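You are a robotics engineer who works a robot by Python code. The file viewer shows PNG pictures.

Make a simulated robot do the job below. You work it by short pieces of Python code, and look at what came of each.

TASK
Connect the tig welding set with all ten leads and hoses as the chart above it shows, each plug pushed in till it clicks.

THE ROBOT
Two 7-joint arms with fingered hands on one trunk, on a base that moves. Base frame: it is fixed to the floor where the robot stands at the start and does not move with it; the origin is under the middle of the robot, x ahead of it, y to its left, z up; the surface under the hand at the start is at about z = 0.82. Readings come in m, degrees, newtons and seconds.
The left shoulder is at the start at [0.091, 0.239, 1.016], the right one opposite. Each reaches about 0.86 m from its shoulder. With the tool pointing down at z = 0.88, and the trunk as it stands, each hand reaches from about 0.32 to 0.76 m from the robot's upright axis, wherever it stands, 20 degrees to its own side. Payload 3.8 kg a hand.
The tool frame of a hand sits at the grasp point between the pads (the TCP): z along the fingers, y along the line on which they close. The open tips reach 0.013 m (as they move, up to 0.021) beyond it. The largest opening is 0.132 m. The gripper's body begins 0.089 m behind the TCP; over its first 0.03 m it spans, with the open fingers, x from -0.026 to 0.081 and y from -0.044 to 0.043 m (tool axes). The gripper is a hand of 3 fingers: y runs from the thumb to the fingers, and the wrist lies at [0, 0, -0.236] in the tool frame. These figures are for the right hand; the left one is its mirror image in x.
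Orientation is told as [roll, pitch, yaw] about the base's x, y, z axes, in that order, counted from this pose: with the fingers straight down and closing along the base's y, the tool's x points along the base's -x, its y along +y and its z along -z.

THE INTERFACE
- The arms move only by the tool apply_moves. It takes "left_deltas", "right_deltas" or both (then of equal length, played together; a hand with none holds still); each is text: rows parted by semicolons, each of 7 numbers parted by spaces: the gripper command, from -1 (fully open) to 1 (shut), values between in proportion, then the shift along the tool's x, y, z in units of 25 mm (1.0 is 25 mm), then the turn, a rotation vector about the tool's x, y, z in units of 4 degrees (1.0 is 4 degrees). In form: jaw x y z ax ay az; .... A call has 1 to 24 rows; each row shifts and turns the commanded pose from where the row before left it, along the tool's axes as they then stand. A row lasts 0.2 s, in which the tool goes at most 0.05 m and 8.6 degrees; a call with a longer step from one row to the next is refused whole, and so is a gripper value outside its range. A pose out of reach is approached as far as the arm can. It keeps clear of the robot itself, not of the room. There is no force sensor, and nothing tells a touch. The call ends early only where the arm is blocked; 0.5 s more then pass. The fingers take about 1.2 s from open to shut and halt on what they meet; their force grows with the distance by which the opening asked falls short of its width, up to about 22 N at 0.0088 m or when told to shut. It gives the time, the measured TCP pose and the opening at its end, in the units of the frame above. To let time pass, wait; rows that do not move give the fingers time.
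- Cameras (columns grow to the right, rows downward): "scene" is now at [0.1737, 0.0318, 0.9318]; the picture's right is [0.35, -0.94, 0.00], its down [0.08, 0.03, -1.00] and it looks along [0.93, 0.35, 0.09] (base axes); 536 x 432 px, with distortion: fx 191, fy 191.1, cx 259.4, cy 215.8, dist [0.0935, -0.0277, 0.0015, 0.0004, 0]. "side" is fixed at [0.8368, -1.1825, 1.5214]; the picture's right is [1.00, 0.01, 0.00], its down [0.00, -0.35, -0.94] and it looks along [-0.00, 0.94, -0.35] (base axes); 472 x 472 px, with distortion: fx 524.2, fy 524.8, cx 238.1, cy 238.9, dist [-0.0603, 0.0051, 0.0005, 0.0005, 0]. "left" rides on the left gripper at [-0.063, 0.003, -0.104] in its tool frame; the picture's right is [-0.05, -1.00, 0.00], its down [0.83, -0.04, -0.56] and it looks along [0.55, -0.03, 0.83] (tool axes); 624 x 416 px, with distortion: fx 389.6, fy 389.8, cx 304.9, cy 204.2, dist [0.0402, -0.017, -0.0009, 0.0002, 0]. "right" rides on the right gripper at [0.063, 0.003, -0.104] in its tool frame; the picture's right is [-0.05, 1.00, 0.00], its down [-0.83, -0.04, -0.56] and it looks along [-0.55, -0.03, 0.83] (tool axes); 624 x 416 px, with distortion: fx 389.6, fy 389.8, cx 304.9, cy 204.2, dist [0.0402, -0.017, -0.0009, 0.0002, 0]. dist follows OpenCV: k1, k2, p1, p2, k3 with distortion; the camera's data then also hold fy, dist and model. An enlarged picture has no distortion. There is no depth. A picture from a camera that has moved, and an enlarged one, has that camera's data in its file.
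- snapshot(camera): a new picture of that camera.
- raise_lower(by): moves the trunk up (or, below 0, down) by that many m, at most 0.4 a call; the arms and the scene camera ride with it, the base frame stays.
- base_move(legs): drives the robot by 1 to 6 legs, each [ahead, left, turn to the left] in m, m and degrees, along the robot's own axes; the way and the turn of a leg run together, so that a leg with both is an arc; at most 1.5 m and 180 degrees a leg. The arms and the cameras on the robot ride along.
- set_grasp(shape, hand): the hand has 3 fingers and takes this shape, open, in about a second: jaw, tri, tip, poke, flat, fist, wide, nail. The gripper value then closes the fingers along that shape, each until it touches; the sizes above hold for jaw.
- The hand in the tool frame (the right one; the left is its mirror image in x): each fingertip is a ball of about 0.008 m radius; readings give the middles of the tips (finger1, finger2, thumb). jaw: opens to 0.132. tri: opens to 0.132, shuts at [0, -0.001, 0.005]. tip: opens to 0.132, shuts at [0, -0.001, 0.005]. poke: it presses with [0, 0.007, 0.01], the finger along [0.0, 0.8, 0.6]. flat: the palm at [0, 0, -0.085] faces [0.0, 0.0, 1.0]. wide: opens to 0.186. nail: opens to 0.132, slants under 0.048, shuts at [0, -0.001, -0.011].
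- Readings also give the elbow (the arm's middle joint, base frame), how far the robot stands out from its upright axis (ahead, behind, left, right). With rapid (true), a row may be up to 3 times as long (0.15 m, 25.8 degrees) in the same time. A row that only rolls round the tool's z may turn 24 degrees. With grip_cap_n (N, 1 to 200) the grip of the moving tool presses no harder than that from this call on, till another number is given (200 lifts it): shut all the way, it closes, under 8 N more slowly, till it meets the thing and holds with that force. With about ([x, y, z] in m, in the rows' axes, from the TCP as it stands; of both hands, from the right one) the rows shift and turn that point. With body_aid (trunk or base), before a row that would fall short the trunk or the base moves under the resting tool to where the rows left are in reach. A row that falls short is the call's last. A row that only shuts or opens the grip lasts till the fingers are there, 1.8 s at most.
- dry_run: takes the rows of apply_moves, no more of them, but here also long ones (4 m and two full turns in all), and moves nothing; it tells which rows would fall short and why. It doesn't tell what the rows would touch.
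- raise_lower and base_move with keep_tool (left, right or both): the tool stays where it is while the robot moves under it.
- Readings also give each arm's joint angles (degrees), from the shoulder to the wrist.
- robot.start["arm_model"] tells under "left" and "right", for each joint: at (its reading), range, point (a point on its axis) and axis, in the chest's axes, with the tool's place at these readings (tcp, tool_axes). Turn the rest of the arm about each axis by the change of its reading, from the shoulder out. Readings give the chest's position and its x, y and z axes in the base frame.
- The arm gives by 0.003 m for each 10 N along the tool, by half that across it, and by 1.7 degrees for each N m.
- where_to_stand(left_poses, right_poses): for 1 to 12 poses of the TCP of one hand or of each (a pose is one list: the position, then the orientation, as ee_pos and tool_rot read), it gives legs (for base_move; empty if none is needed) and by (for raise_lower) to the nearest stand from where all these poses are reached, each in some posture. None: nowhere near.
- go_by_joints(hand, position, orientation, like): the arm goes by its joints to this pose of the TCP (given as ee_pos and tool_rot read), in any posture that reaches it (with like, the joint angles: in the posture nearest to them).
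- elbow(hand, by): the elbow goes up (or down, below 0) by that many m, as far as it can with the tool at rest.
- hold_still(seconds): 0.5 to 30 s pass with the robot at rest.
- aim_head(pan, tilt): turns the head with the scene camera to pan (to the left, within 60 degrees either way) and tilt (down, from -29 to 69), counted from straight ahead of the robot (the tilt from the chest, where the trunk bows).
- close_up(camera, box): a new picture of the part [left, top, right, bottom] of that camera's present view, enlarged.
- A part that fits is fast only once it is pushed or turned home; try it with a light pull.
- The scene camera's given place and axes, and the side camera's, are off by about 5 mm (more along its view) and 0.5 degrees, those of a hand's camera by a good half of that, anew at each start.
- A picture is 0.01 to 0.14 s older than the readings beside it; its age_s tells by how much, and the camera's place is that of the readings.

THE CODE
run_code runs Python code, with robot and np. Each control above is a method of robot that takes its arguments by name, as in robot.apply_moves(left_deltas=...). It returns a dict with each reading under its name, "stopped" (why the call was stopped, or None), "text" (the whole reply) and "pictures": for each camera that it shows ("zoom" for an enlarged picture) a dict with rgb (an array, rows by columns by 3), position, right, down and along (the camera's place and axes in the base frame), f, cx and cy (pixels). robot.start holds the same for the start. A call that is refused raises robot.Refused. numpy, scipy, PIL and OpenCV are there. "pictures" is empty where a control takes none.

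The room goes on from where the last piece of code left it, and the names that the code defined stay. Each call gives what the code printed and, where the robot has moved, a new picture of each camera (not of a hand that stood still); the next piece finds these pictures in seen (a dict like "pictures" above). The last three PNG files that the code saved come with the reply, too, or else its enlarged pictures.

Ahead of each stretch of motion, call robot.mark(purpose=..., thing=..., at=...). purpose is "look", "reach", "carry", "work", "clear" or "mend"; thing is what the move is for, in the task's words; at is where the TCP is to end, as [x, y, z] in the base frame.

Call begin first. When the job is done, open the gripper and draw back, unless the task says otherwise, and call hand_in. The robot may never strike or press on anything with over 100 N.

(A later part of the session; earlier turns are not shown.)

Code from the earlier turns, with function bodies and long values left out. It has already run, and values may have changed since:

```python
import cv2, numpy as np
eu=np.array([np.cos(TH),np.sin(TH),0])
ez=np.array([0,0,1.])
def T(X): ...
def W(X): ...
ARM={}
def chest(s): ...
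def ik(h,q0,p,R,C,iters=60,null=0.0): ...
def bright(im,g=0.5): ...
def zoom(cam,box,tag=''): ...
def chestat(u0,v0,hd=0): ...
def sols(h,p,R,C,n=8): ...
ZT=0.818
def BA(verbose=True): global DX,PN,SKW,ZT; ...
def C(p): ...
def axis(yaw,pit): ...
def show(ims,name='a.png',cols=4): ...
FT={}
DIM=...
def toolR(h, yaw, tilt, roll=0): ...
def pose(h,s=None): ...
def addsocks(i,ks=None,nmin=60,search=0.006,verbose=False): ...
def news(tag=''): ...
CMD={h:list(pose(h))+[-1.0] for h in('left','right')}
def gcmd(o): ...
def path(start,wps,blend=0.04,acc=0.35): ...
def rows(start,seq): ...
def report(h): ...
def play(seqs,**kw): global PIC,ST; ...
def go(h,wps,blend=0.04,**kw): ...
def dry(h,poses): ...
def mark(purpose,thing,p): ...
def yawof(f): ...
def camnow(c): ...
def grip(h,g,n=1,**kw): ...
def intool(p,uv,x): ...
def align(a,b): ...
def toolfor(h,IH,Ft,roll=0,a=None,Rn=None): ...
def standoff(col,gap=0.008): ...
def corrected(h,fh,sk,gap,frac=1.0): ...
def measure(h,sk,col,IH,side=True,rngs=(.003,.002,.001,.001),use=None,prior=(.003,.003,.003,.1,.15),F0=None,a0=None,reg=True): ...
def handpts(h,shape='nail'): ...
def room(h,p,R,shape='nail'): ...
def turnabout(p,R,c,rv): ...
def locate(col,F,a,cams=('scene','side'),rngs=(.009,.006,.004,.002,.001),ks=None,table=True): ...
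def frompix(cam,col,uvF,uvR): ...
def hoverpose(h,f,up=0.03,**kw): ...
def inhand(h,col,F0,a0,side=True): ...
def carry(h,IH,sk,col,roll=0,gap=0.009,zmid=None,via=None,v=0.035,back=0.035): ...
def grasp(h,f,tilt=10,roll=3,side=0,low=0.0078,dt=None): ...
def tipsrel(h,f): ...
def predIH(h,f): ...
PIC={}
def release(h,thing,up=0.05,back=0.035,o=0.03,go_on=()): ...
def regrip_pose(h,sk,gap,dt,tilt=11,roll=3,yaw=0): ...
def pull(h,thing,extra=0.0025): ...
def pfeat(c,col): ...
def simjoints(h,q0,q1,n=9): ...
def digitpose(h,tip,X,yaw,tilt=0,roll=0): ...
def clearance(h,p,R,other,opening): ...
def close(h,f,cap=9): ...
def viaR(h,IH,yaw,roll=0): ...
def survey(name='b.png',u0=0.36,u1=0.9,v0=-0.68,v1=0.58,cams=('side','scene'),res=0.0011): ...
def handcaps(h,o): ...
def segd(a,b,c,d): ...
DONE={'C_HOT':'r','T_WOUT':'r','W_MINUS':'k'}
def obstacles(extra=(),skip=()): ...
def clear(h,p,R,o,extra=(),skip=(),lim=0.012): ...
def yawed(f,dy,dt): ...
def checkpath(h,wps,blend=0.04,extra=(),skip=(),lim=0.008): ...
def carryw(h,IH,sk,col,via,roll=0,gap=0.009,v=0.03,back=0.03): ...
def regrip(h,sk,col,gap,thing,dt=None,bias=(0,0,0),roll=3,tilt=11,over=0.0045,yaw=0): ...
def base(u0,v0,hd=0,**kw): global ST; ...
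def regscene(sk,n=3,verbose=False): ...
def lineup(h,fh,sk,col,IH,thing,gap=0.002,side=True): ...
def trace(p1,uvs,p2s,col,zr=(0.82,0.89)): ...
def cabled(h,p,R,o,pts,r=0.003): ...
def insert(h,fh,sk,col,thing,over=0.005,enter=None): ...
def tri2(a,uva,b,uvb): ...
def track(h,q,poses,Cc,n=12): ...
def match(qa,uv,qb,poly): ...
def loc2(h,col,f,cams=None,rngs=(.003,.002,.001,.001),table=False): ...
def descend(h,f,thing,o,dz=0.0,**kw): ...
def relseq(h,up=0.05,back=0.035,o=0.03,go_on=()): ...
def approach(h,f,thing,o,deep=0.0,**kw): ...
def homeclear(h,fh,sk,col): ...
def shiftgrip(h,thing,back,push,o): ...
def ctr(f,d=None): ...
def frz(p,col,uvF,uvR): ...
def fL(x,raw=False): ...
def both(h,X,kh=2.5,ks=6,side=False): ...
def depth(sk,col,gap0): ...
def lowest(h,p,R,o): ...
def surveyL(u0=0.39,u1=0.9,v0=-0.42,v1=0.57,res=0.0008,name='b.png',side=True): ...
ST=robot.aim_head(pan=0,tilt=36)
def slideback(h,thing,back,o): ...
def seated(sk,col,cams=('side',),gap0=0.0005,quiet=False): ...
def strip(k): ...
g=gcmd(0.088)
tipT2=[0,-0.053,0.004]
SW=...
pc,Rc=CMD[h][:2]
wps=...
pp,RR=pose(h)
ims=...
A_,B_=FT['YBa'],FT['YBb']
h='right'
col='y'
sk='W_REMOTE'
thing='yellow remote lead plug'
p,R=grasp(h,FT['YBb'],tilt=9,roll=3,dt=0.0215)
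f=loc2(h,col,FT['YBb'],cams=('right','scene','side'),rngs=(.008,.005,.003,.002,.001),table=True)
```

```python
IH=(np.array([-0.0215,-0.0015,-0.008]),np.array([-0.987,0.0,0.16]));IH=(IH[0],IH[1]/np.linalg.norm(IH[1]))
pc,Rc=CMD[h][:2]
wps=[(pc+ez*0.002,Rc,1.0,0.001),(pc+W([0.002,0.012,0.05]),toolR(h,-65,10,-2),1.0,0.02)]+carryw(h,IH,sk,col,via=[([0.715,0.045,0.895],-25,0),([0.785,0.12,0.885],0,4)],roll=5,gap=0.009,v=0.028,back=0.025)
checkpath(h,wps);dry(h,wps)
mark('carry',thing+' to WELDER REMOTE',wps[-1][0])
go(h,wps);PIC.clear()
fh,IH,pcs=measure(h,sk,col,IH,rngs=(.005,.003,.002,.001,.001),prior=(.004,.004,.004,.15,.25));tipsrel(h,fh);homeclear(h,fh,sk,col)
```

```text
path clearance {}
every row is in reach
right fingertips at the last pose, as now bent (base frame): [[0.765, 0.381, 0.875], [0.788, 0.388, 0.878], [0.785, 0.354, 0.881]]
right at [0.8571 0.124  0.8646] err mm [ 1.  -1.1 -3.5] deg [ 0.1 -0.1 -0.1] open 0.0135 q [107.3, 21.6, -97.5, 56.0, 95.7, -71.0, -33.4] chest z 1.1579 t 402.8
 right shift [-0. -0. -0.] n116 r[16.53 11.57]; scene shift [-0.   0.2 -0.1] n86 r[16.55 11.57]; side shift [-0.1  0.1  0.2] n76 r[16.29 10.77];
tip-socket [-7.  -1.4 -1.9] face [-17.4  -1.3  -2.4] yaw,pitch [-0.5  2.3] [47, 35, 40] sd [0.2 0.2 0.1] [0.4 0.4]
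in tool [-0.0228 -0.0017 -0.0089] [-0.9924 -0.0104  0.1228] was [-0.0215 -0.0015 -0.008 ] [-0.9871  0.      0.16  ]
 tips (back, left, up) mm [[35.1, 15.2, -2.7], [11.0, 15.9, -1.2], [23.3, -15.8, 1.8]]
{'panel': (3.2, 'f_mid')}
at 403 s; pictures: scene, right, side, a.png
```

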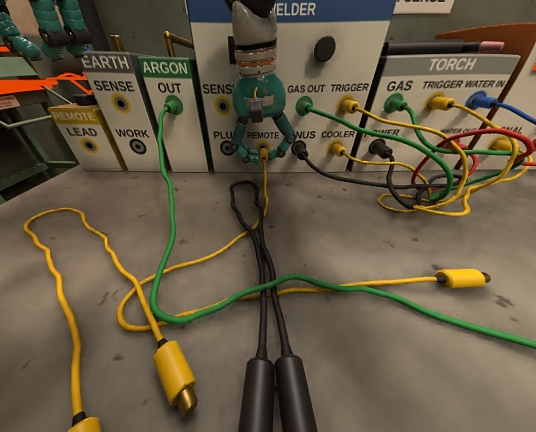

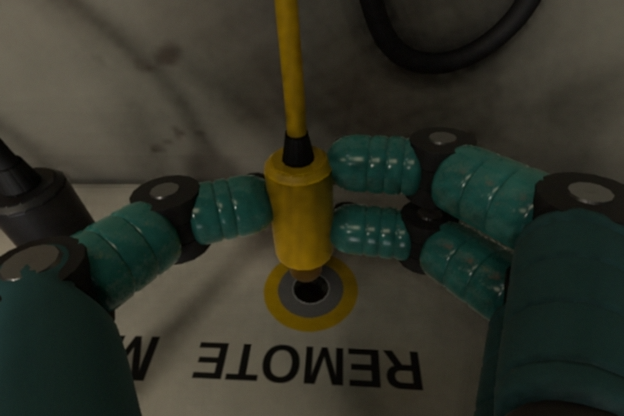

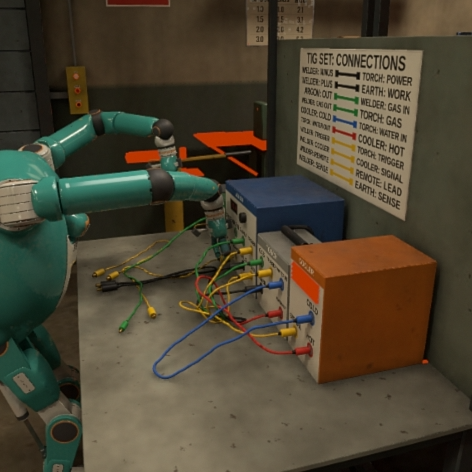

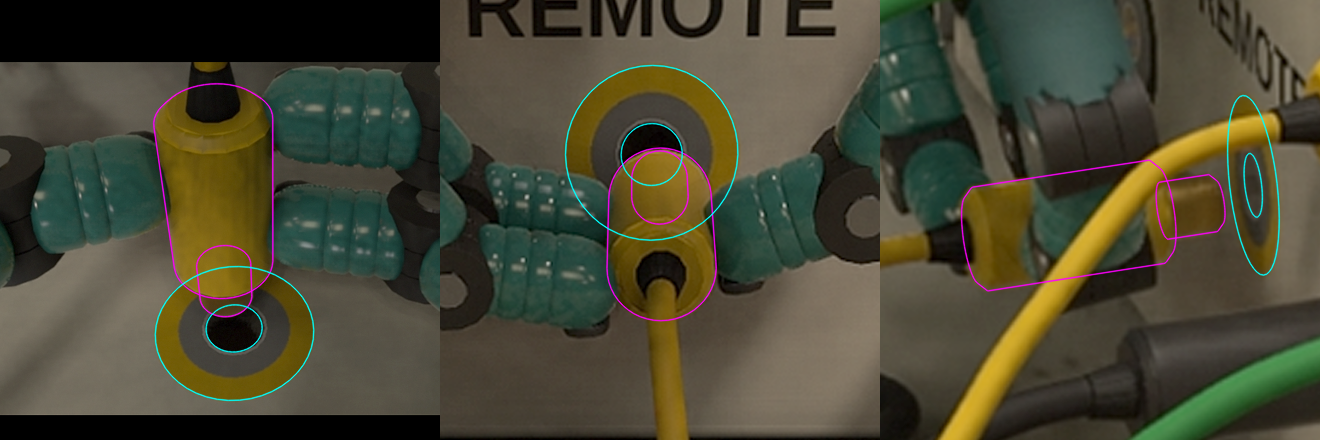

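```python
fh,IH=lineup(h,fh,sk,col,IH,thing+' in WELDER REMOTE',gap=0.003)
tip=T(fh['F']+fh['a']*DIM[col]['Lp']-SKW[sk])
if np.hypot(tip[1],tip[2])<0.0025:
    ok=insert(h,fh,sk,col,thing+' in WELDER REMOTE',over=0.005)
    f,ims=depth(sk,col,0.0005);show(ims,'b.png')
```

```text
right at [0.8582 0.1258 0.8694] err mm [-1.3 -0.4 -1.9] deg [ 0.1  0.1 -0.2] open 0.0135 q [106.8, 19.5, -96.0, 50.2, 98.2, -73.9, -38.7] chest z 1.1579 t 403.8
 right shift [ 0.4 -0.4  0.6] n106 r[16.59 11.59]; scene shift [-0.1  0.1 -0.2] n70 r[16.49 11.46]; side shift [-0.1  0.2  0.3] n71 r[16.3  10.74];
tip-socket [-3.4 -0.1  0.9] face [-13.8  -0.1   1. ] yaw,pitch [-0.  -0.1] [50, 46, 27] sd [0.2 0.1 0.2] [0.4 0.4]
in tool [-0.0245 -0.0025 -0.008 ] [-0.9925 -0.0103  0.122 ] was [-0.0228 -0.0017 -0.0089] [-0.9924 -0.0104  0.1228]
 tips (back, left, up) mm [[36.9, 16.1, -2.1], [12.9, 16.8, -0.6], [25.2, -14.9, 2.4]]
right at [0.8652 0.1268 0.8674] err mm [-1.1  0.5 -2.9] deg [ 0.1  0.2 -0.2] open 0.0113 q [106.5, 18.0, -95.6, 46.5, 98.3, -74.4, -40.9] chest z 1.1584 t 404.8
right at [0.8757 0.126  0.8673] err mm [-2.7 -0.3 -3. ] deg [ 0.   0.1 -0.1] open 0.0105 q [105.9, 15.6, -95.1, 41.0, 98.3, -74.7, -44.0] chest z 1.1583 t 405.9
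W_REMOTE face [ 0.5  0.  -0. ] [-0.7  0.9] [16, 40, 40]
 tips (back, left, up) mm [[33.3, 13.8, -1.8], [10.2, 12.8, 0.2], [22.0, -13.0, 1.3]]
at 406 s; pictures: scene, right, side, a.png, b.png
```

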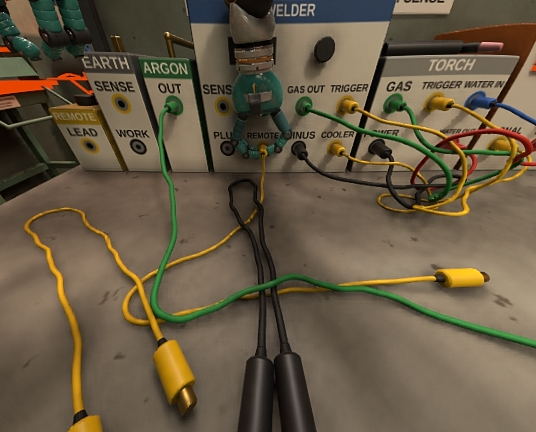

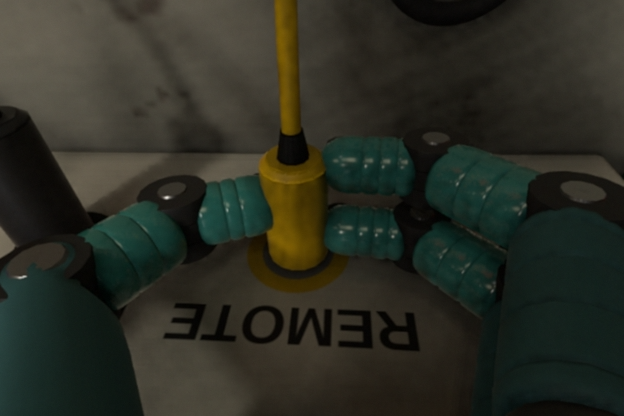

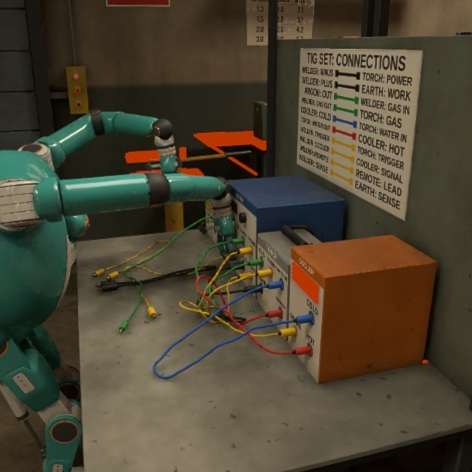

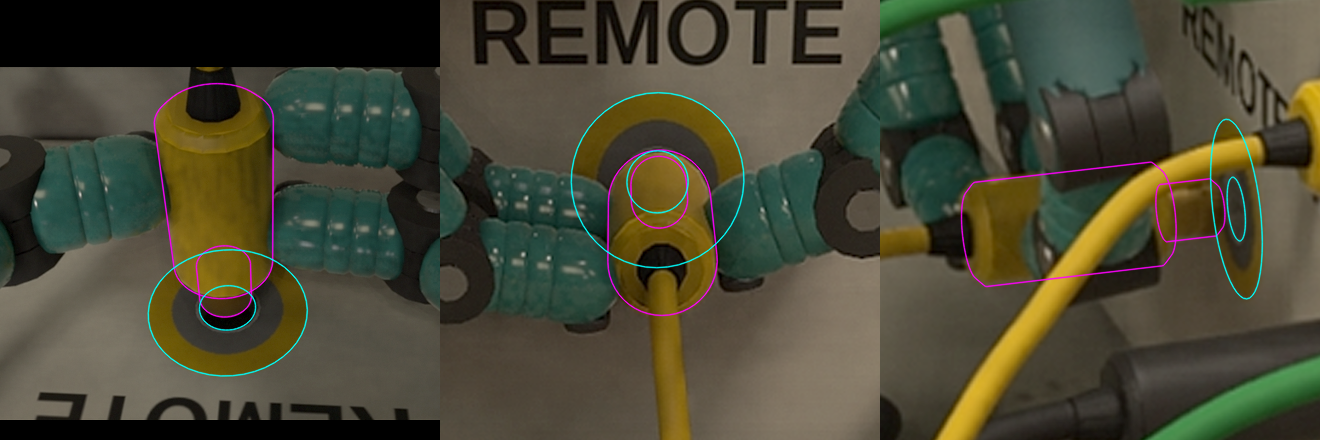

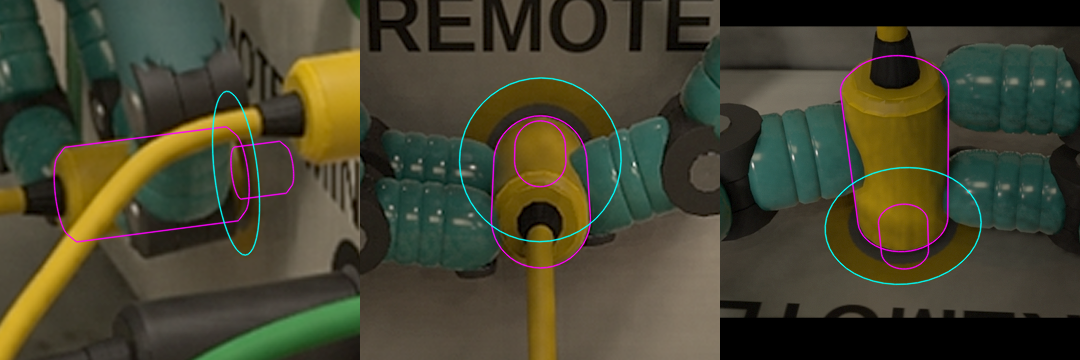

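```python
pull(h,thing+' in WELDER REMOTE')
f,ims=depth(sk,col,0.0003)
DONE[sk]=col
q6=C(zoom('side',[95,275,175,355]));show(ims+[cv2.resize(bright(q6['rgb'],0.8),(360,360))])
F,a=frz(q6,'g',(np.array([121,329])-[95,275])*472/80,(np.array([126,323])-[95,275])*472/80)
FT['G1y'],im=locate('g',F,a,cams=('side','scene'),rngs=(.009,.006,.004,.002,.001));show(im,'b.png')
Cc=chest(ST)
for hh in('left','right'):
    p,R=grasp(hh,FT['G1y'],tilt=8)
    print(hh,[(round(m),q_.round(0).astype(int).tolist(),T(pts[3]).round(2).tolist()) for m,q_,pts in sols(hh,p,R,Cc,10)[:3]])
```

```text
right at [0.8743 0.1259 0.8671] err mm [ 2.1 -0.4 -3.2] deg [ 0.2 -0.4  0. ] open 0.0101 q [106.1, 16.7, -95.1, 43.2, 97.8, -74.3, -42.7] chest z 1.1581 t 406.7
W_REMOTE face [ 1.2 -0.   0. ] [ 0.1 -0. ] [14, 39, 34]
 tips (back, left, up) mm [[35.3, 14.1, -2.7], [11.8, 14.7, -0.8], [24.5, -12.8, 0.7]]
g face [ 0.5037 -0.1474  0.8275] yaw -115.0 pitch -0.2 [59]
left [(13, [108, -10, -90, 69, -84, 66, 75], [0.56, 0.18, 1.14]), (13, [106, -10, -88, 69, 93, -68, -105], [0.56, 0.18, 1.13]), (13, [106, -10, -88, 69, 93, -68, -105], [0.56, 0.18, 1.13])]
right [(2, [-63, 145, 49, 138, 72, -55, 117], [0.49, -0.31, 1.26]), (2, [-63, 145, 49, 138, -108, 55, -63], [0.49, -0.31, 1.26]), (0, [-60, 147, 45, 138, 72, -53, 118], [0.5, -0.3, 1.27])]
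at 407 s; pictures: scene, side, a.png, b.png
```

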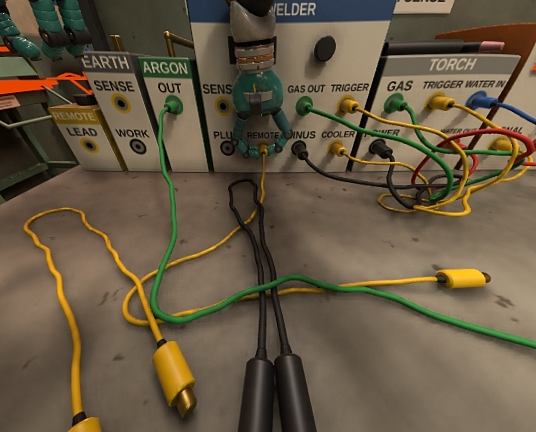

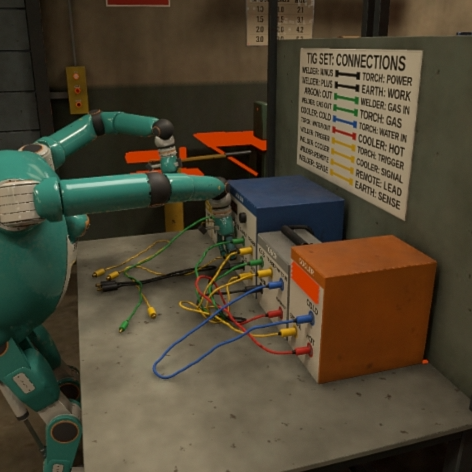

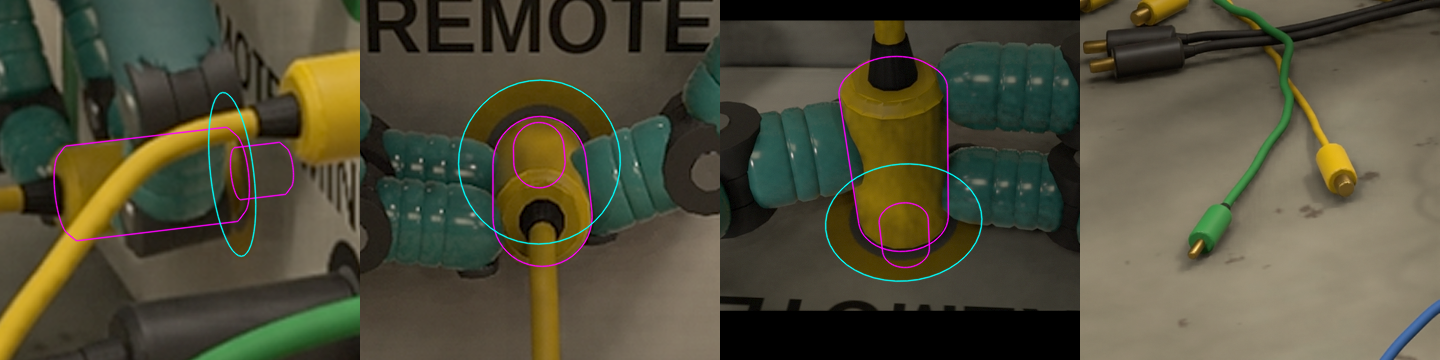

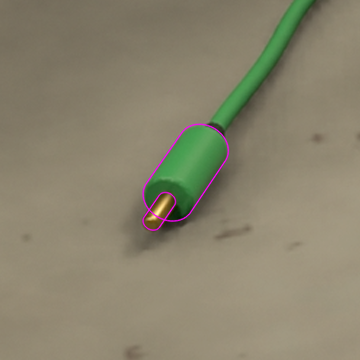

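```python
sr=relseq('right',up=0.05,back=0.045,o=0.03,go_on=[(W([0.73,0.06,1.01]),toolR('right',-10,8,0),gcmd(0.04),0.04),(W([0.66,-0.25,1.03]),toolR('right',-15,5,0),gcmd(0.05),0.045),(W([0.59,-0.48,0.98]),toolR('right',-20,3,0),gcmd(0.06),0.045)])
w={}
for p_,R_,g_ in sr[:9]:
    for k,v in clear('right',p_,R_,0.03,lim=0.02).items(): w[k]=min(w.get(k,(99,)),v)
print(w)
p,R=grasp('left',FT['G1y'],tilt=8,roll=3,dt=0.021);g=gcmd(0.025)
lw=[(W([0.65,0.13,1.0]),toolR('left',-70,8,2),gcmd(0.035),0.045),(W([0.535,-0.1,0.92]),toolR('left',-110,8,3),g,0.04),(p+ez*0.042,R,g,0.025)]
sl=path(CMD['left'],lw,0.06);sl=[tuple(CMD['left'])]*10+sl
print(len(sr),len(sl),min(np.linalg.norm(sr[min(i,len(sr)-1)][0]-sl[i][0]) for i in range(len(sl))))
dry('left',lw+[(p,R)])
mark('clear',thing+' in WELDER REMOTE',sr[-1][0]);play({'right':sr[:10]})
h='left';col='g';sk='W_GASIN';thing='green argon hose plug'
mark('reach','green argon hose, second plug',p);play({'right':sr[10:],'left':sl[10:]});PIC.clear()
f=loc2(h,col,FT['G1y'],cams=('left','side'),rngs=(.006,.004,.002,.001),table=True)
```

```text
{'W_REMOTE': (3.8, 't_dist'), 'W_REMOTE_cable': (9.6, 't_dist'), 'panel': (2.1, 'f_mid'), 'W_MINUS': (18.0, 't_mid'), 'W_GASOUT': (14.5, 't_prox'), 'W_GASOUT_cable': (14.9, 't_prox')}
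23 27 0.27141341621203807
left hand would fall short: row 2, 3, 4 (row 2: the arm would meet the other arm; short by 0.147 m and 22.0 degrees; another posture of the arm reaches the last pose; with body_aid the robot looks for a place from which the rows are in reach)
left fingertips at the last pose, as now bent (base frame): [[0.496, 0.045, 0.825], [0.493, 0.021, 0.829], [0.561, 0.024, 0.824]]
right at [0.7215 0.0187 1.0081] err mm [ 1.2  1.7 -4.7] deg [ 0.3 -0.1 -0. ] open 0.0391 q [120.3, 58.7, -93.5, 108.2, 102.1, -76.2, -7.3] chest z 1.1585 t 409.1
right at [ 0.5901 -0.4786  0.9782] err mm [ 0.1  1.4 -1.8] deg [-0.3  0.1 -0.1] open 0.0593 q [108.6, 118.8, -105.7, 93.5, 104.3, -77.7, -76.6] chest z 1.158 t 412.8
left at [ 0.5109 -0.1284  0.8579] err mm [-0.2  1.1 -1.1] deg [-0.   0.2  0.1] open 0.0245 q [108.9, -7.8, -83.6, 72.4, 94.6, -72.3, -103.7] chest z 1.158 t 412.8
g face [ 0.5023 -0.151   0.8276] yaw -114.8 pitch 0.4 [67, 33]
at 413 s; pictures: scene, right, left, side, a.png
```

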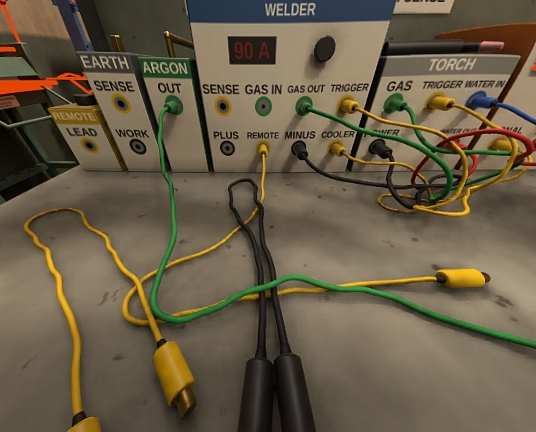

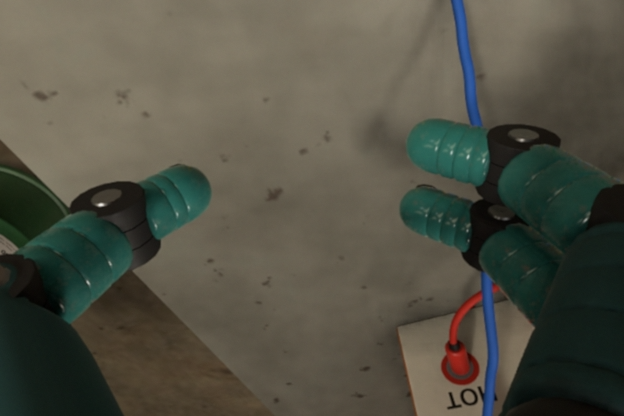

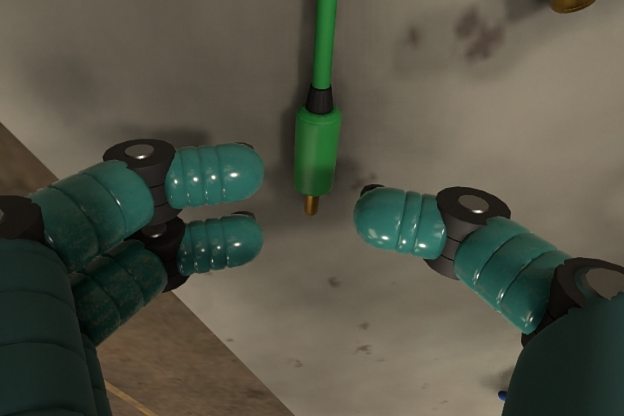

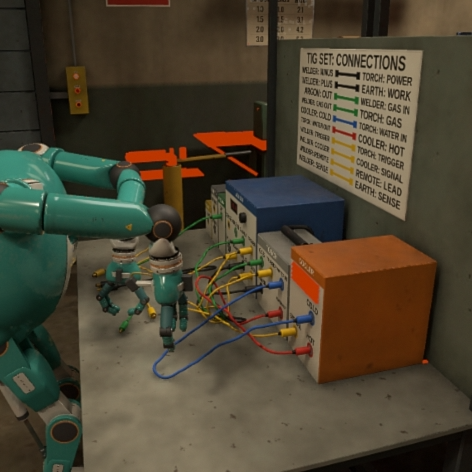

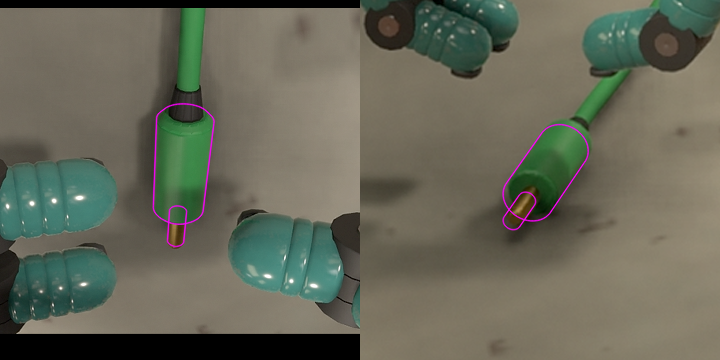

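```python
f2=loc2(h,col,f,cams=('left','side'),rngs=(.003,.002,.001,.001),table=False)
f=dict(f,F=(f['F']+f2['F'])/2);f['F'][2]=ZT+0.008
descend(h,f,thing,0.025,dz=0.0,tilt=8,roll=3,dt=0.021)
grip(h,1.0,n=3,grip_cap_n=13);tipsrel(h,f);PIC.clear()
fh,IH=inhand(h,col,f['F'],f['a'],side=True)
```

```text
g face [ 0.5026 -0.1504  0.8286] yaw -114.7 pitch 2.1 [70, 33]
left at [ 0.5091 -0.1313  0.8185] err mm [-0.8  2.2  0.7] deg [0.2 0.  0. ] open 0.0247 q [105.6, -10.2, -87.7, 69.2, 93.0, -68.3, -105.0] chest z 1.1585 t 414.3
 tips (back, left, up) mm [[33.7, -21.7, 1.4], [9.9, -22.8, 3.0], [22.5, 20.3, 1.4]]
left at [ 0.5104 -0.132   0.8172] err mm [ 0.5  1.6 -0.6] deg [-0.  -0.1 -0.1] open 0.0136 q [105.6, -10.2, -87.8, 69.2, 92.9, -68.3, -104.9] chest z 1.1584 t 415.4
 tips (back, left, up) mm [[34.3, -14.6, 0.5], [10.0, -13.1, 3.5], [21.8, 15.8, 1.6]]
in tool [ 0.0186 -0.0008 -0.0079] [ 0.989  -0.0207  0.1464] [-113.8   -0.2] [43, 44]
 tips (back, left, up) mm [[31.5, -14.6, 0.1], [7.2, -13.6, 3.3], [18.5, 15.5, 1.3]]
at 415 s; pictures: scene, left, side, a.png
```

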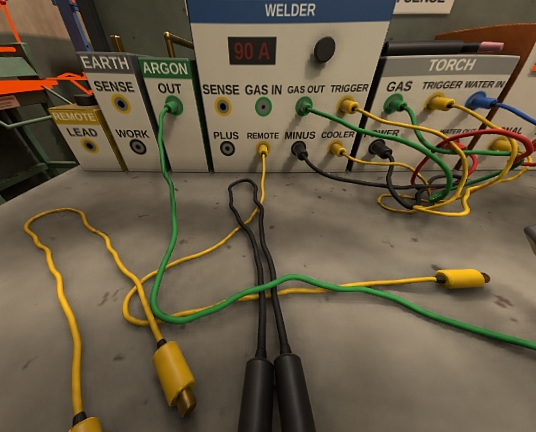

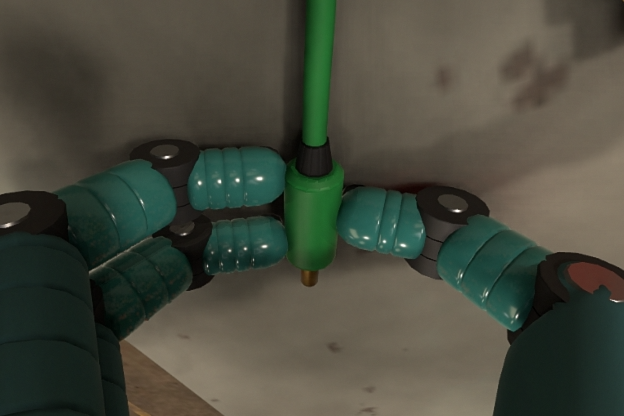

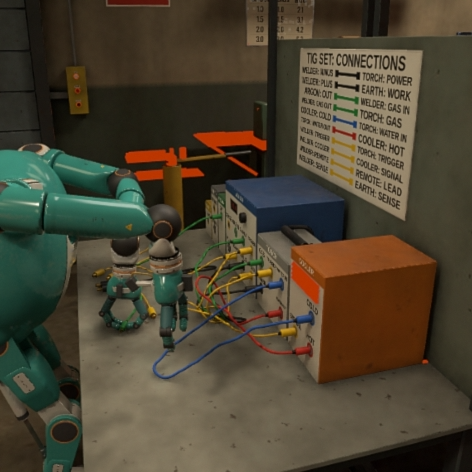

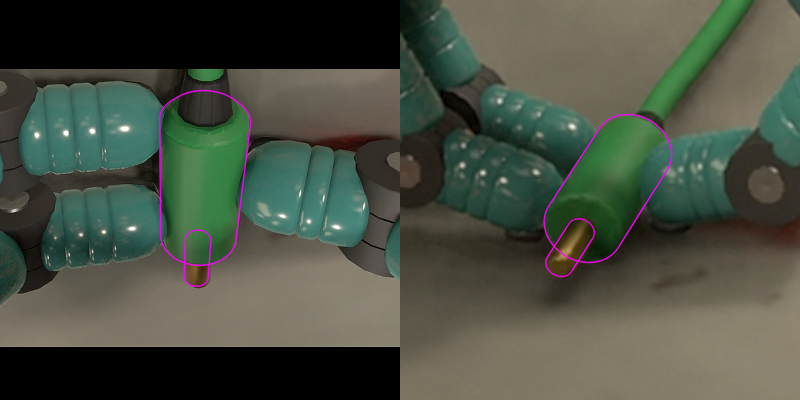

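```python
IH=(np.array([0.019,-0.0012,-0.0078]),np.array([0.989,-0.01,0.147]));IH=(IH[0],IH[1]/np.linalg.norm(IH[1]))
pc,Rc=CMD[h][:2]
wps=[(pc+ez*0.002,Rc,1.0,0.001),(pc+W([0.008,0.008,0.055]),toolR(h,-108,12,2),1.0,0.02),(W([0.60,0.0,0.98]),toolR(h,-65,18,2),1.0,0.04),(W([0.71,0.18,1.025]),toolR(h,-12,18,5),1.0,0.04),(W([0.79,0.145,0.975]),toolR(h,-4,11,7),1.0,0.03)]+carryw(h,IH,sk,col,via=[],roll=8,gap=0.009,v=0.025,back=0.022)
checkpath(h,wps);dry(h,wps)
mark('carry',thing+' to WELDER GAS IN',wps[-1][0])
go(h,wps,blend=0.05);PIC.clear()
fh,IH,pcs=measure(h,sk,col,IH,rngs=(.005,.003,.002,.001,.001),prior=(.004,.004,.004,.15,.25));tipsrel(h,fh);homeclear(h,fh,sk,col)
```

```text
path clearance {}
every row is in reach
left fingertips at the last pose, as now bent (base frame): [[0.772, 0.353, 0.962], [0.794, 0.361, 0.964], [0.774, 0.385, 0.96]]
left at [0.8549 0.1234 0.9506] err mm [0.1 1.3 1.1] deg [ 0.1 -0.  -0.1] open 0.0116 q [106.8, 30.1, -81.2, 63.4, 95.2, -74.6, -34.2] chest z 1.1582 t 421.7
 left shift [ 0.   0.6 -0. ] n119 r[16.49 11.72]; scene shift [-0.   0.1 -0. ] n58 r[16.48 11.85]; side shift [-0.2  0.1  0.2] n129 r[15.93 11.81];
tip-socket [-8.3  0.8 -1.5] face [-22.2   1.1  -0. ] yaw,pitch [-1. -6.] [19, 26, 15] sd [0.5 0.2 0.2] [0.5 0.6]
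in tool [ 0.0195 -0.0012 -0.0066] [ 0.9679 -0.0097  0.251 ] was [ 0.019  -0.0012 -0.0078] [ 0.9891 -0.01    0.147 ]
 tips (back, left, up) mm [[31.5, -14.1, -1.2], [9.1, -12.6, 5.0], [20.1, 13.7, -0.9]]
{'panel': (-0.0, 'f_dist')}
at 422 s; pictures: scene, left, side, a.png
```

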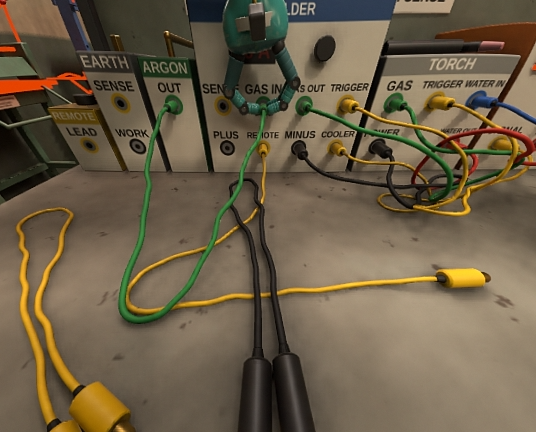

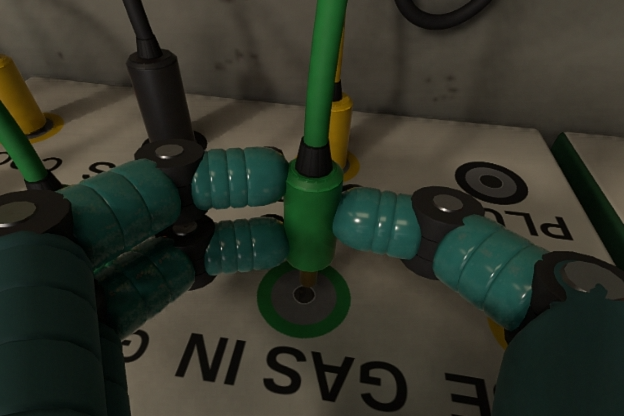

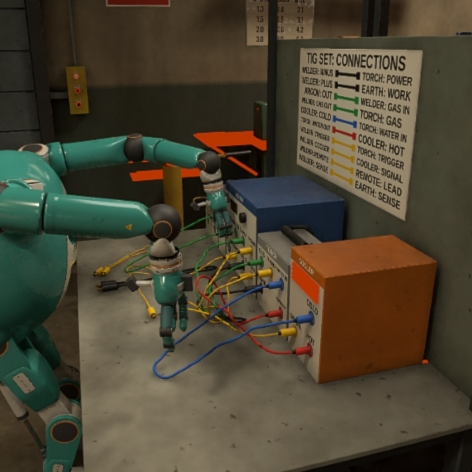

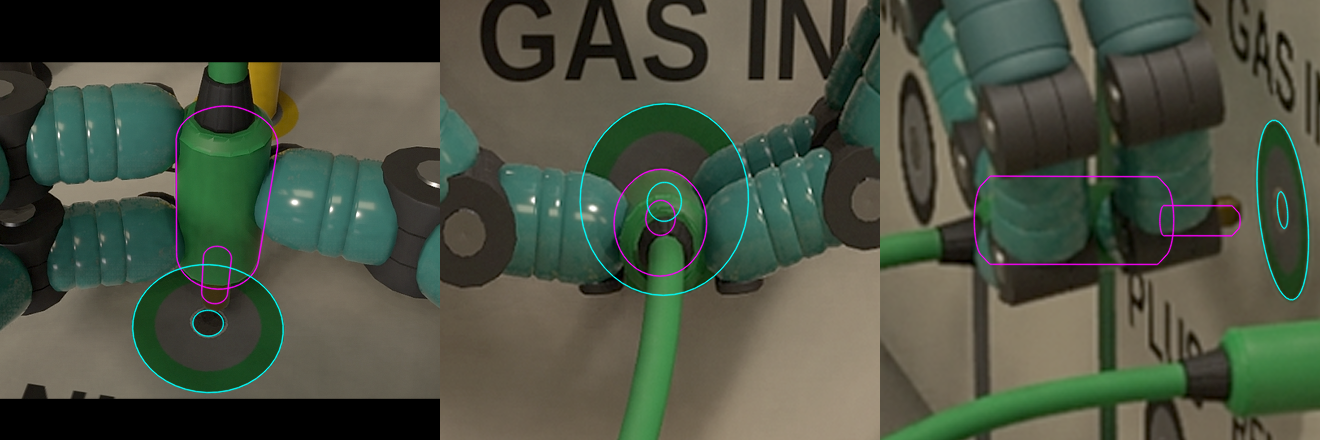

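```python
fh,IH,pcs=measure(h,sk,col,IH,F0=SKW[sk]+W([-0.0228,0.001,0.0]),a0=axis(0,np.radians(2.5)),rngs=(.0015,.001,.001),prior=(.002,.002,.002,.08,.05));tipsrel(h,fh);homeclear(h,fh,sk,col)
```

```text
left shift [ 0.   0.6 -0. ] n115 r[16.5  11.72]; scene shift [ 0.   0.1 -0. ] n58 r[16.49 11.84]; side shift [-0.2  0.1  0.2] n131 r[15.91 11.81];
tip-socket [-8.3  1.   0.6] face [-22.3   0.9   0.2] yaw,pitch [0.2 1.7] [33, 37, 16] sd [0.3 0.2 0.1] [0.4 0.5]
in tool [ 0.0195 -0.0011 -0.0068] [ 0.993  -0.012   0.1179] was [ 0.0195 -0.0012 -0.0066] [ 0.9679 -0.0097  0.251 ]
 tips (back, left, up) mm [[31.7, -13.3, 2.8], [8.6, -12.3, 5.9], [19.8, 14.2, 1.5]]
{'panel': (-1.0, 'wrist')}
at 422 s; pictures: a.png
```

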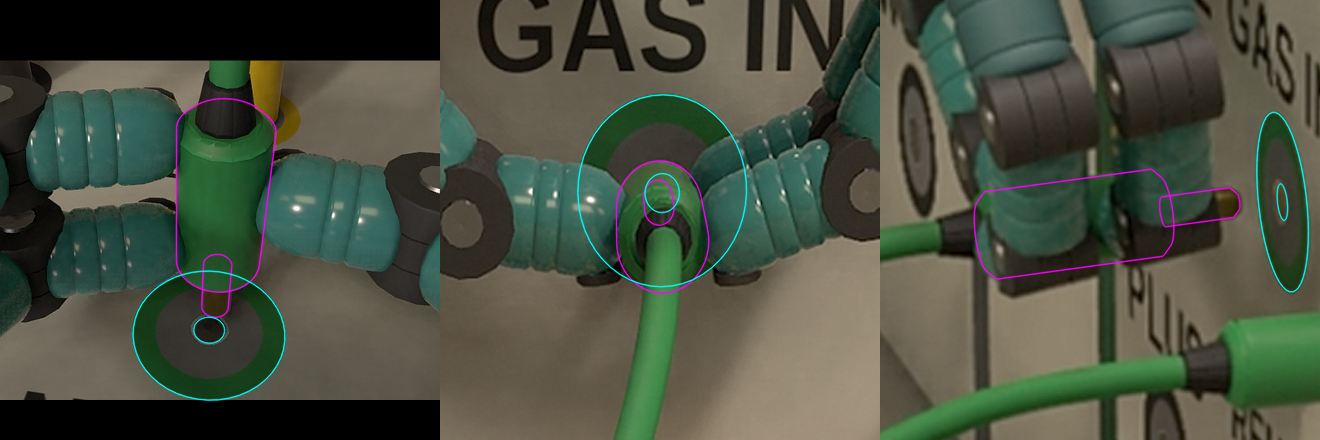

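```python
th2=thing+' in WELDER GAS IN'
p2,R2=corrected(h,fh,sk,0.0025,frac=0.5);Lp=DIM[col]['Lp'];home=p2+eu*(0.0025+Lp)
mark('work',th2,home)
go(h,[(p2,R2,1.0,0.004),(p2+eu*(0.0025+0.0095)+ez*0.0005,R2,1.0,0.003)],blend=0.0005)
f,ims=depth(sk,col,0.006);show(ims)
```

```text
left at [0.8719 0.1219 0.9495] err mm [-0.5  0.6 -0.3] deg [ 0.2 -0.2 -0.1] open 0.0116 q [106.8, 26.7, -80.4, 54.9, 96.2, -76.1, -39.6] chest z 1.1582 t 423.2
W_GASIN face [-5.9 -0.   0. ] [-0.4  0.4] [4, 31, 30]
 tips (back, left, up) mm [[30.8, -14.2, 1.3], [7.7, -13.0, 4.7], [19.1, 13.4, 0.2]]
at 423 s; pictures: scene, left, side, a.png
```

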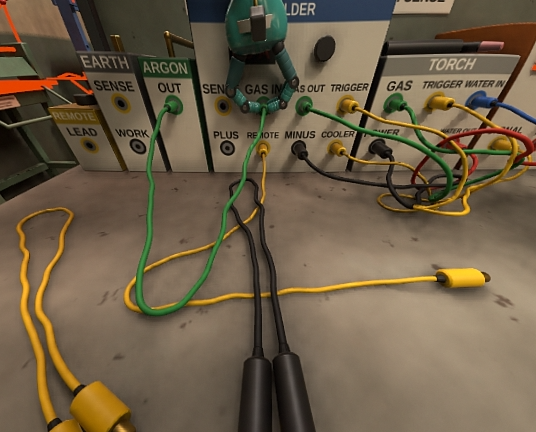

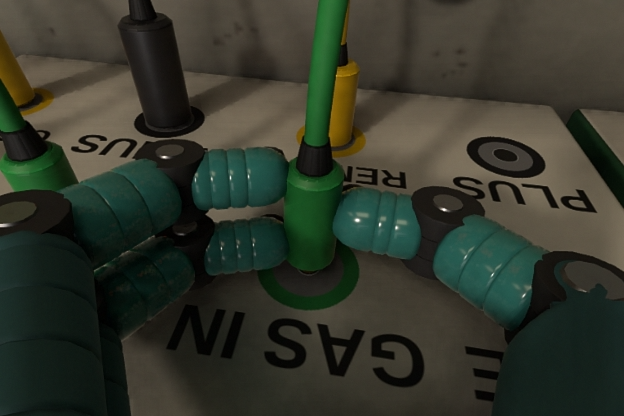

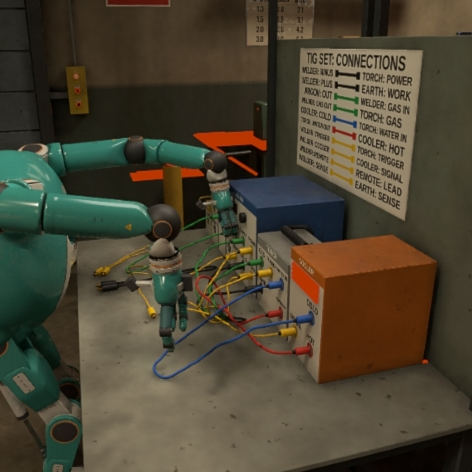

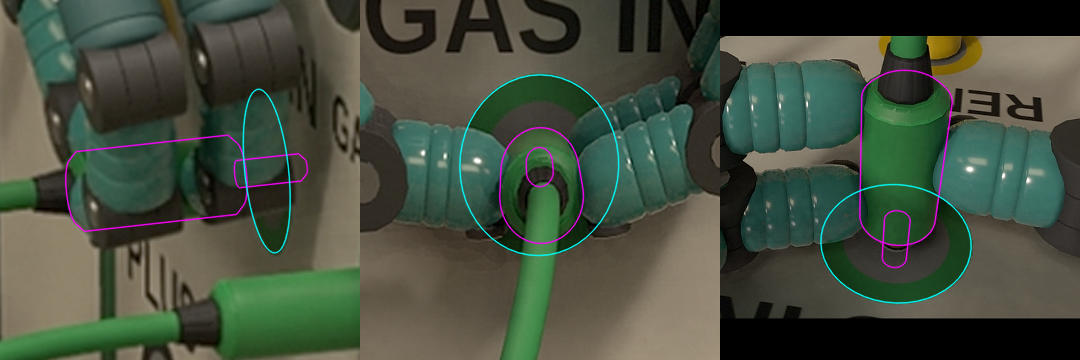

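```python
pc,Rc=CMD[h][:2]
go(h,[(pc+eu*(0.0059+0.005)+ez*0.0005,Rc,1.0,0.0035)],grip_cap_n=200)
f,ims=depth(sk,col,0.0005);show(ims)
```

```text
left at [0.878  0.1217 0.9497] err mm [-5.3  0.4 -0.6] deg [ 0.2 -0.2 -0.2] open 0.0101 q [106.8, 25.0, -80.0, 50.7, 96.5, -76.5, -42.2] chest z 1.1583 t 424.5
W_GASIN face [ 0.6 -0.  -0. ] [ 0.1 -0. ] [6, 29, 33]
 tips (back, left, up) mm [[31.8, -13.5, 2.5], [7.5, -12.2, 3.6], [19.9, 13.1, -0.1]]
at 425 s; pictures: scene, left, side, a.png
```

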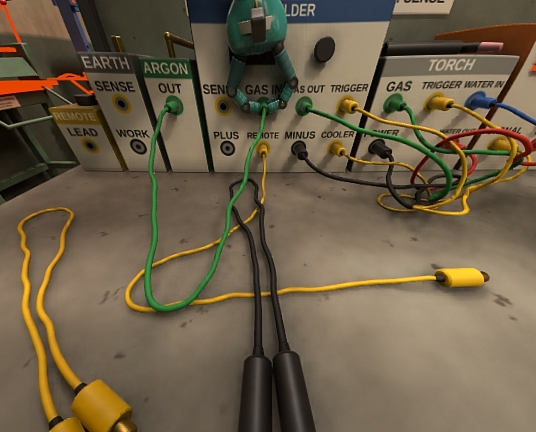

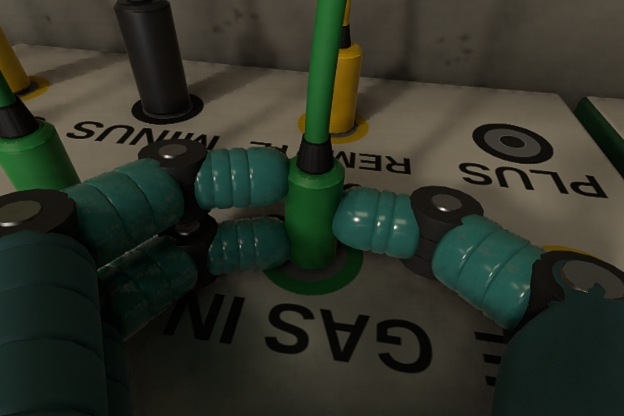

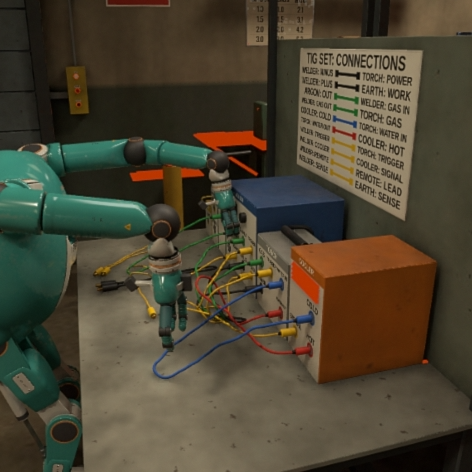

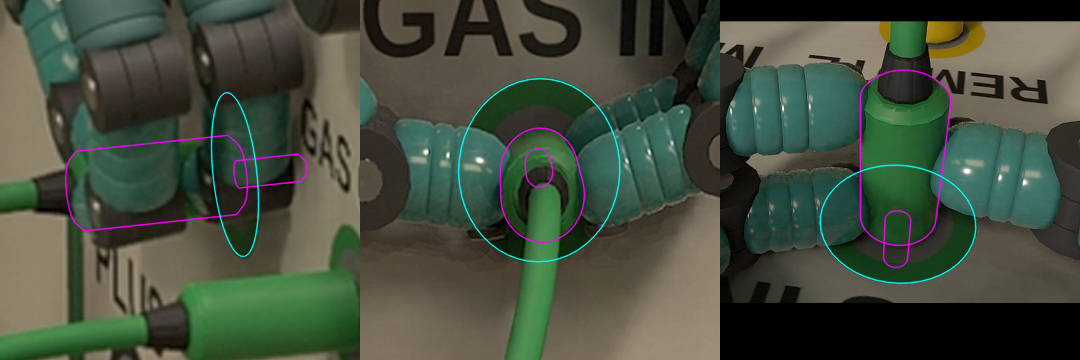

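```python
pull(h,th2)
f,ims=depth(sk,col,0.0003)
DONE[sk]=col
sl=relseq('left',up=0.05,back=0.04,o=0.027,go_on=[(W([0.73,0.17,1.02]),toolR('left',-35,8,3),gcmd(0.06),0.04)])
mark('clear',th2,sl[-1][0]);play({'left':sl})
mark('look','black work lead and yellow sense lead',pose('left')[0])
ST=robot.aim_head(pan=0,tilt=52);PIC.clear()
seated('W_GASIN','g');seated('W_REMOTE','y')
surveyL(u0=0.38,u1=0.9,v0=-0.2,v1=0.57,res=0.0007,side=False)
```

```text
left at [0.877  0.1223 0.9516] err mm [2.5 1.1 1.3] deg [ 0.1 -0.6 -0. ] open 0.0097 q [106.7, 26.0, -79.9, 53.1, 95.9, -76.3, -40.6] chest z 1.1581 t 425.5
W_GASIN face [ 0.3 -0.   0. ] [-0.5 -1.3] [6, 31, 31]
 tips (back, left, up) mm [[32.4, -13.2, 3.6], [8.7, -12.8, 5.6], [20.8, 13.4, 1.3]]
left at [0.7294 0.1714 1.0201] err mm [-0.6  1.4  0.1] deg [ 0.1 -0.2 -0.1] open 0.0589 q [110.8, 49.2, -76.9, 99.3, 100.5, -81.4, -50.6] chest z 1.1579 t 428.2
W_GASIN face [-0.1  0.   0. ] [-0.1 -1.5] [33]
W_REMOTE face [-0.2  0.1  0.1] [ 0.  -0.6] [44]
at 429 s; pictures: scene, left, side, b.png
```

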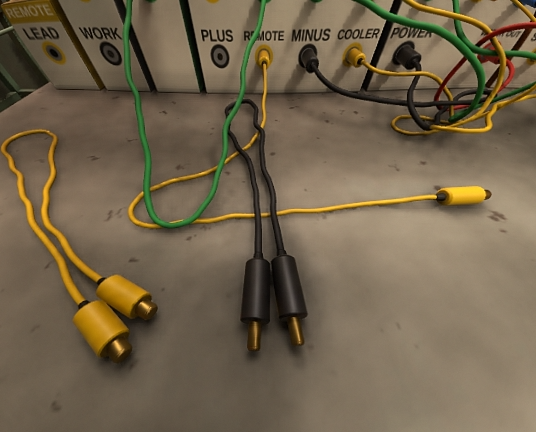

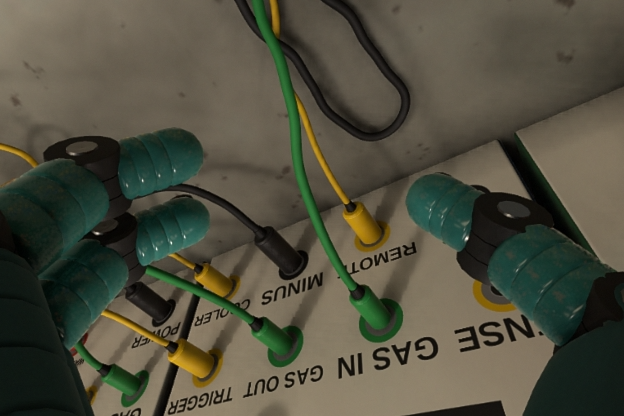

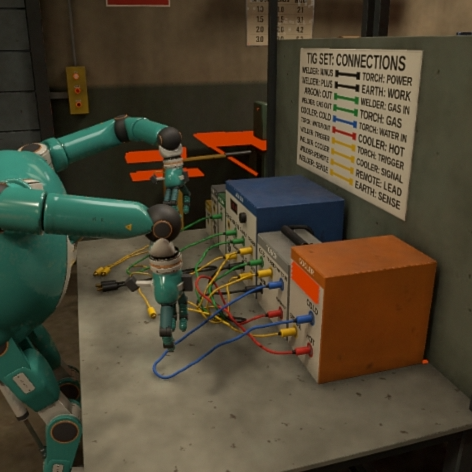

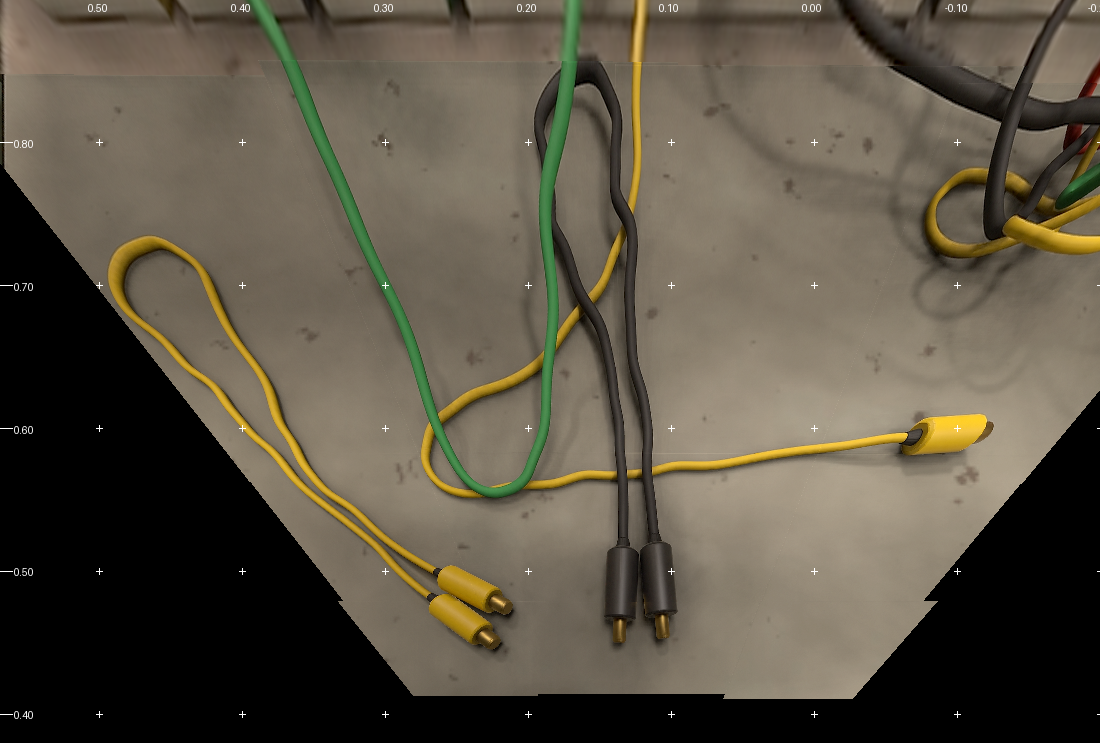

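```python
ps0=C(camnow('scene'));ims=[]
for n,c_,uF,uR in (('K1a','k',(255,317),(258,263)),('K1b','k',(293,313),(283,259)),('YAa','y',(141,306),(108,286)),('YAb','y',(112,343),(89,311)),('YBa','y',(480,193),(445,197))):
    F,a=frz(ps0,c_,uF,uR);FT[n],im=locate(c_,F,a,cams=('scene',),rngs=(.006,.004,.002,.001));ims+=im[:1]
show(ims,cols=5)
def famL(p,R,Cx,hh='left'):
    out=None
    for q0 in ([100,20,-90,110,95,-70,-150],[85,30,-75,110,90,-80,-150],[115,30,-100,110,100,-60,-150],[100,60,-85,125,95,-60,-130],[100,50,-85,70,95,-75,-50]):
        q_,e,pts=ik(hh,q0,p,R,Cx,null=0.3);rg=ARM[hh]['rng'];m=min((q_-rg[:,0]).min(),(rg[:,1]-q_).min())
        if e<1e-3 and q_[4]>0 and q_[5]<0 and(out is None or m>out[0]): out=(round(m),round(q_[3]),round(q_[6]))
    return out
for u0,v0 in ((0.2544,0.1357),(0.22,0.1357),(0.19,0.1357),(0.2,0.1),(0.22,0.17)):
    Cx=chestat(u0,v0)
    print(u0,v0,[famL(*grasp('left',FT[n],tilt=10),Cx) for n in('K1a','K1b','YAa','YAb','YBa')],[famL(*regrip_pose('left',s_,0,0.025,tilt=10,roll=0),Cx) for s_ in('W_PLUS','W_SENSE','E_WORK','R_LEAD')])
for n in ('K1a','YAa','YAb'):
    p,R=grasp('left',FT[n],tilt=10);print(n);dry('left',[(W([0.62,0.15,0.97]),toolR('left',-100,12,0)),(p+ez*0.04,R),(p,R)])
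```

```text
k face [0.466  0.1362 0.8302] yaw 177.4 pitch -0.6 [109]
k face [0.4688 0.1081 0.8303] yaw -174.6 pitch -0.6 [91]
y face [0.4785 0.222  0.8288] yaw -116.9 pitch 0.2 [82]
y face [0.4554 0.2299 0.8288] yaw -126.4 pitch 0.2 [79]
y face [ 0.5935 -0.1025  0.8289] yaw -86.1 pitch 0.2 [95]
0.2544 0.1357 [(13, 121, -159), (20, 118, -152), (3, 141, -102), (0, 144, -106), (26, 77, -80)] [(47, 65, -36), (42, 67, -37), (50, 74, -52), (51, 69, -67)]
0.22 0.1357 [(11, 115, 159), (13, 113, -159), (8, 136, -110), (6, 138, -116), (25, 70, -88)] [(46, 50, -46), (40, 52, -46), (48, 61, -60), (48, 55, -74)]
0.19 0.1357 [(12, 110, 159), (7, 108, -165), (14, 130, -115), (11, 133, -122), (24, 63, -94)] [(26, 28, -59), (31, 33, -57), (44, 46, -68), (35, 37, -83)]
0.2 0.1 [(8, 117, 158), (8, 115, -164), (10, 134, -119), (7, 137, -125), (32, 75, -89)] [(42, 44, -53), (39, 46, -53), (47, 50, -69), (36, 38, -86)]
0.22 0.17 [(11, 110, 161), (13, 107, -159), (11, 133, -105), (9, 135, -111), (18, 59, -91)] [(41, 43, -46), (39, 46, -46), (48, 61, -56), (48, 58, -68)]
K1a
every row is in reach
left fingertips at the last pose, as now bent (base frame): [[0.433, 0.315, 0.82], [0.41, 0.309, 0.824], [0.441, 0.238, 0.819]]
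YAa
every row is in reach
left fingertips at the last pose, as now bent (base frame): [[0.36, 0.391, 0.819], [0.356, 0.368, 0.823], [0.433, 0.366, 0.818]]
YAb
left hand would fall short: row 3 (row 3: joint 3, 4 at its end (1 is at the shoulder); short by 0.037 m and 2.0 degrees; another posture of the arm reaches the last pose; with body_aid the robot looks for a place from which the rows are in reach)
left fingertips at the last pose, as now bent (base frame): [[0.342, 0.397, 0.819], [0.334, 0.374, 0.823], [0.411, 0.36, 0.818]]
at 429 s; pictures: scene, side, a.png
```

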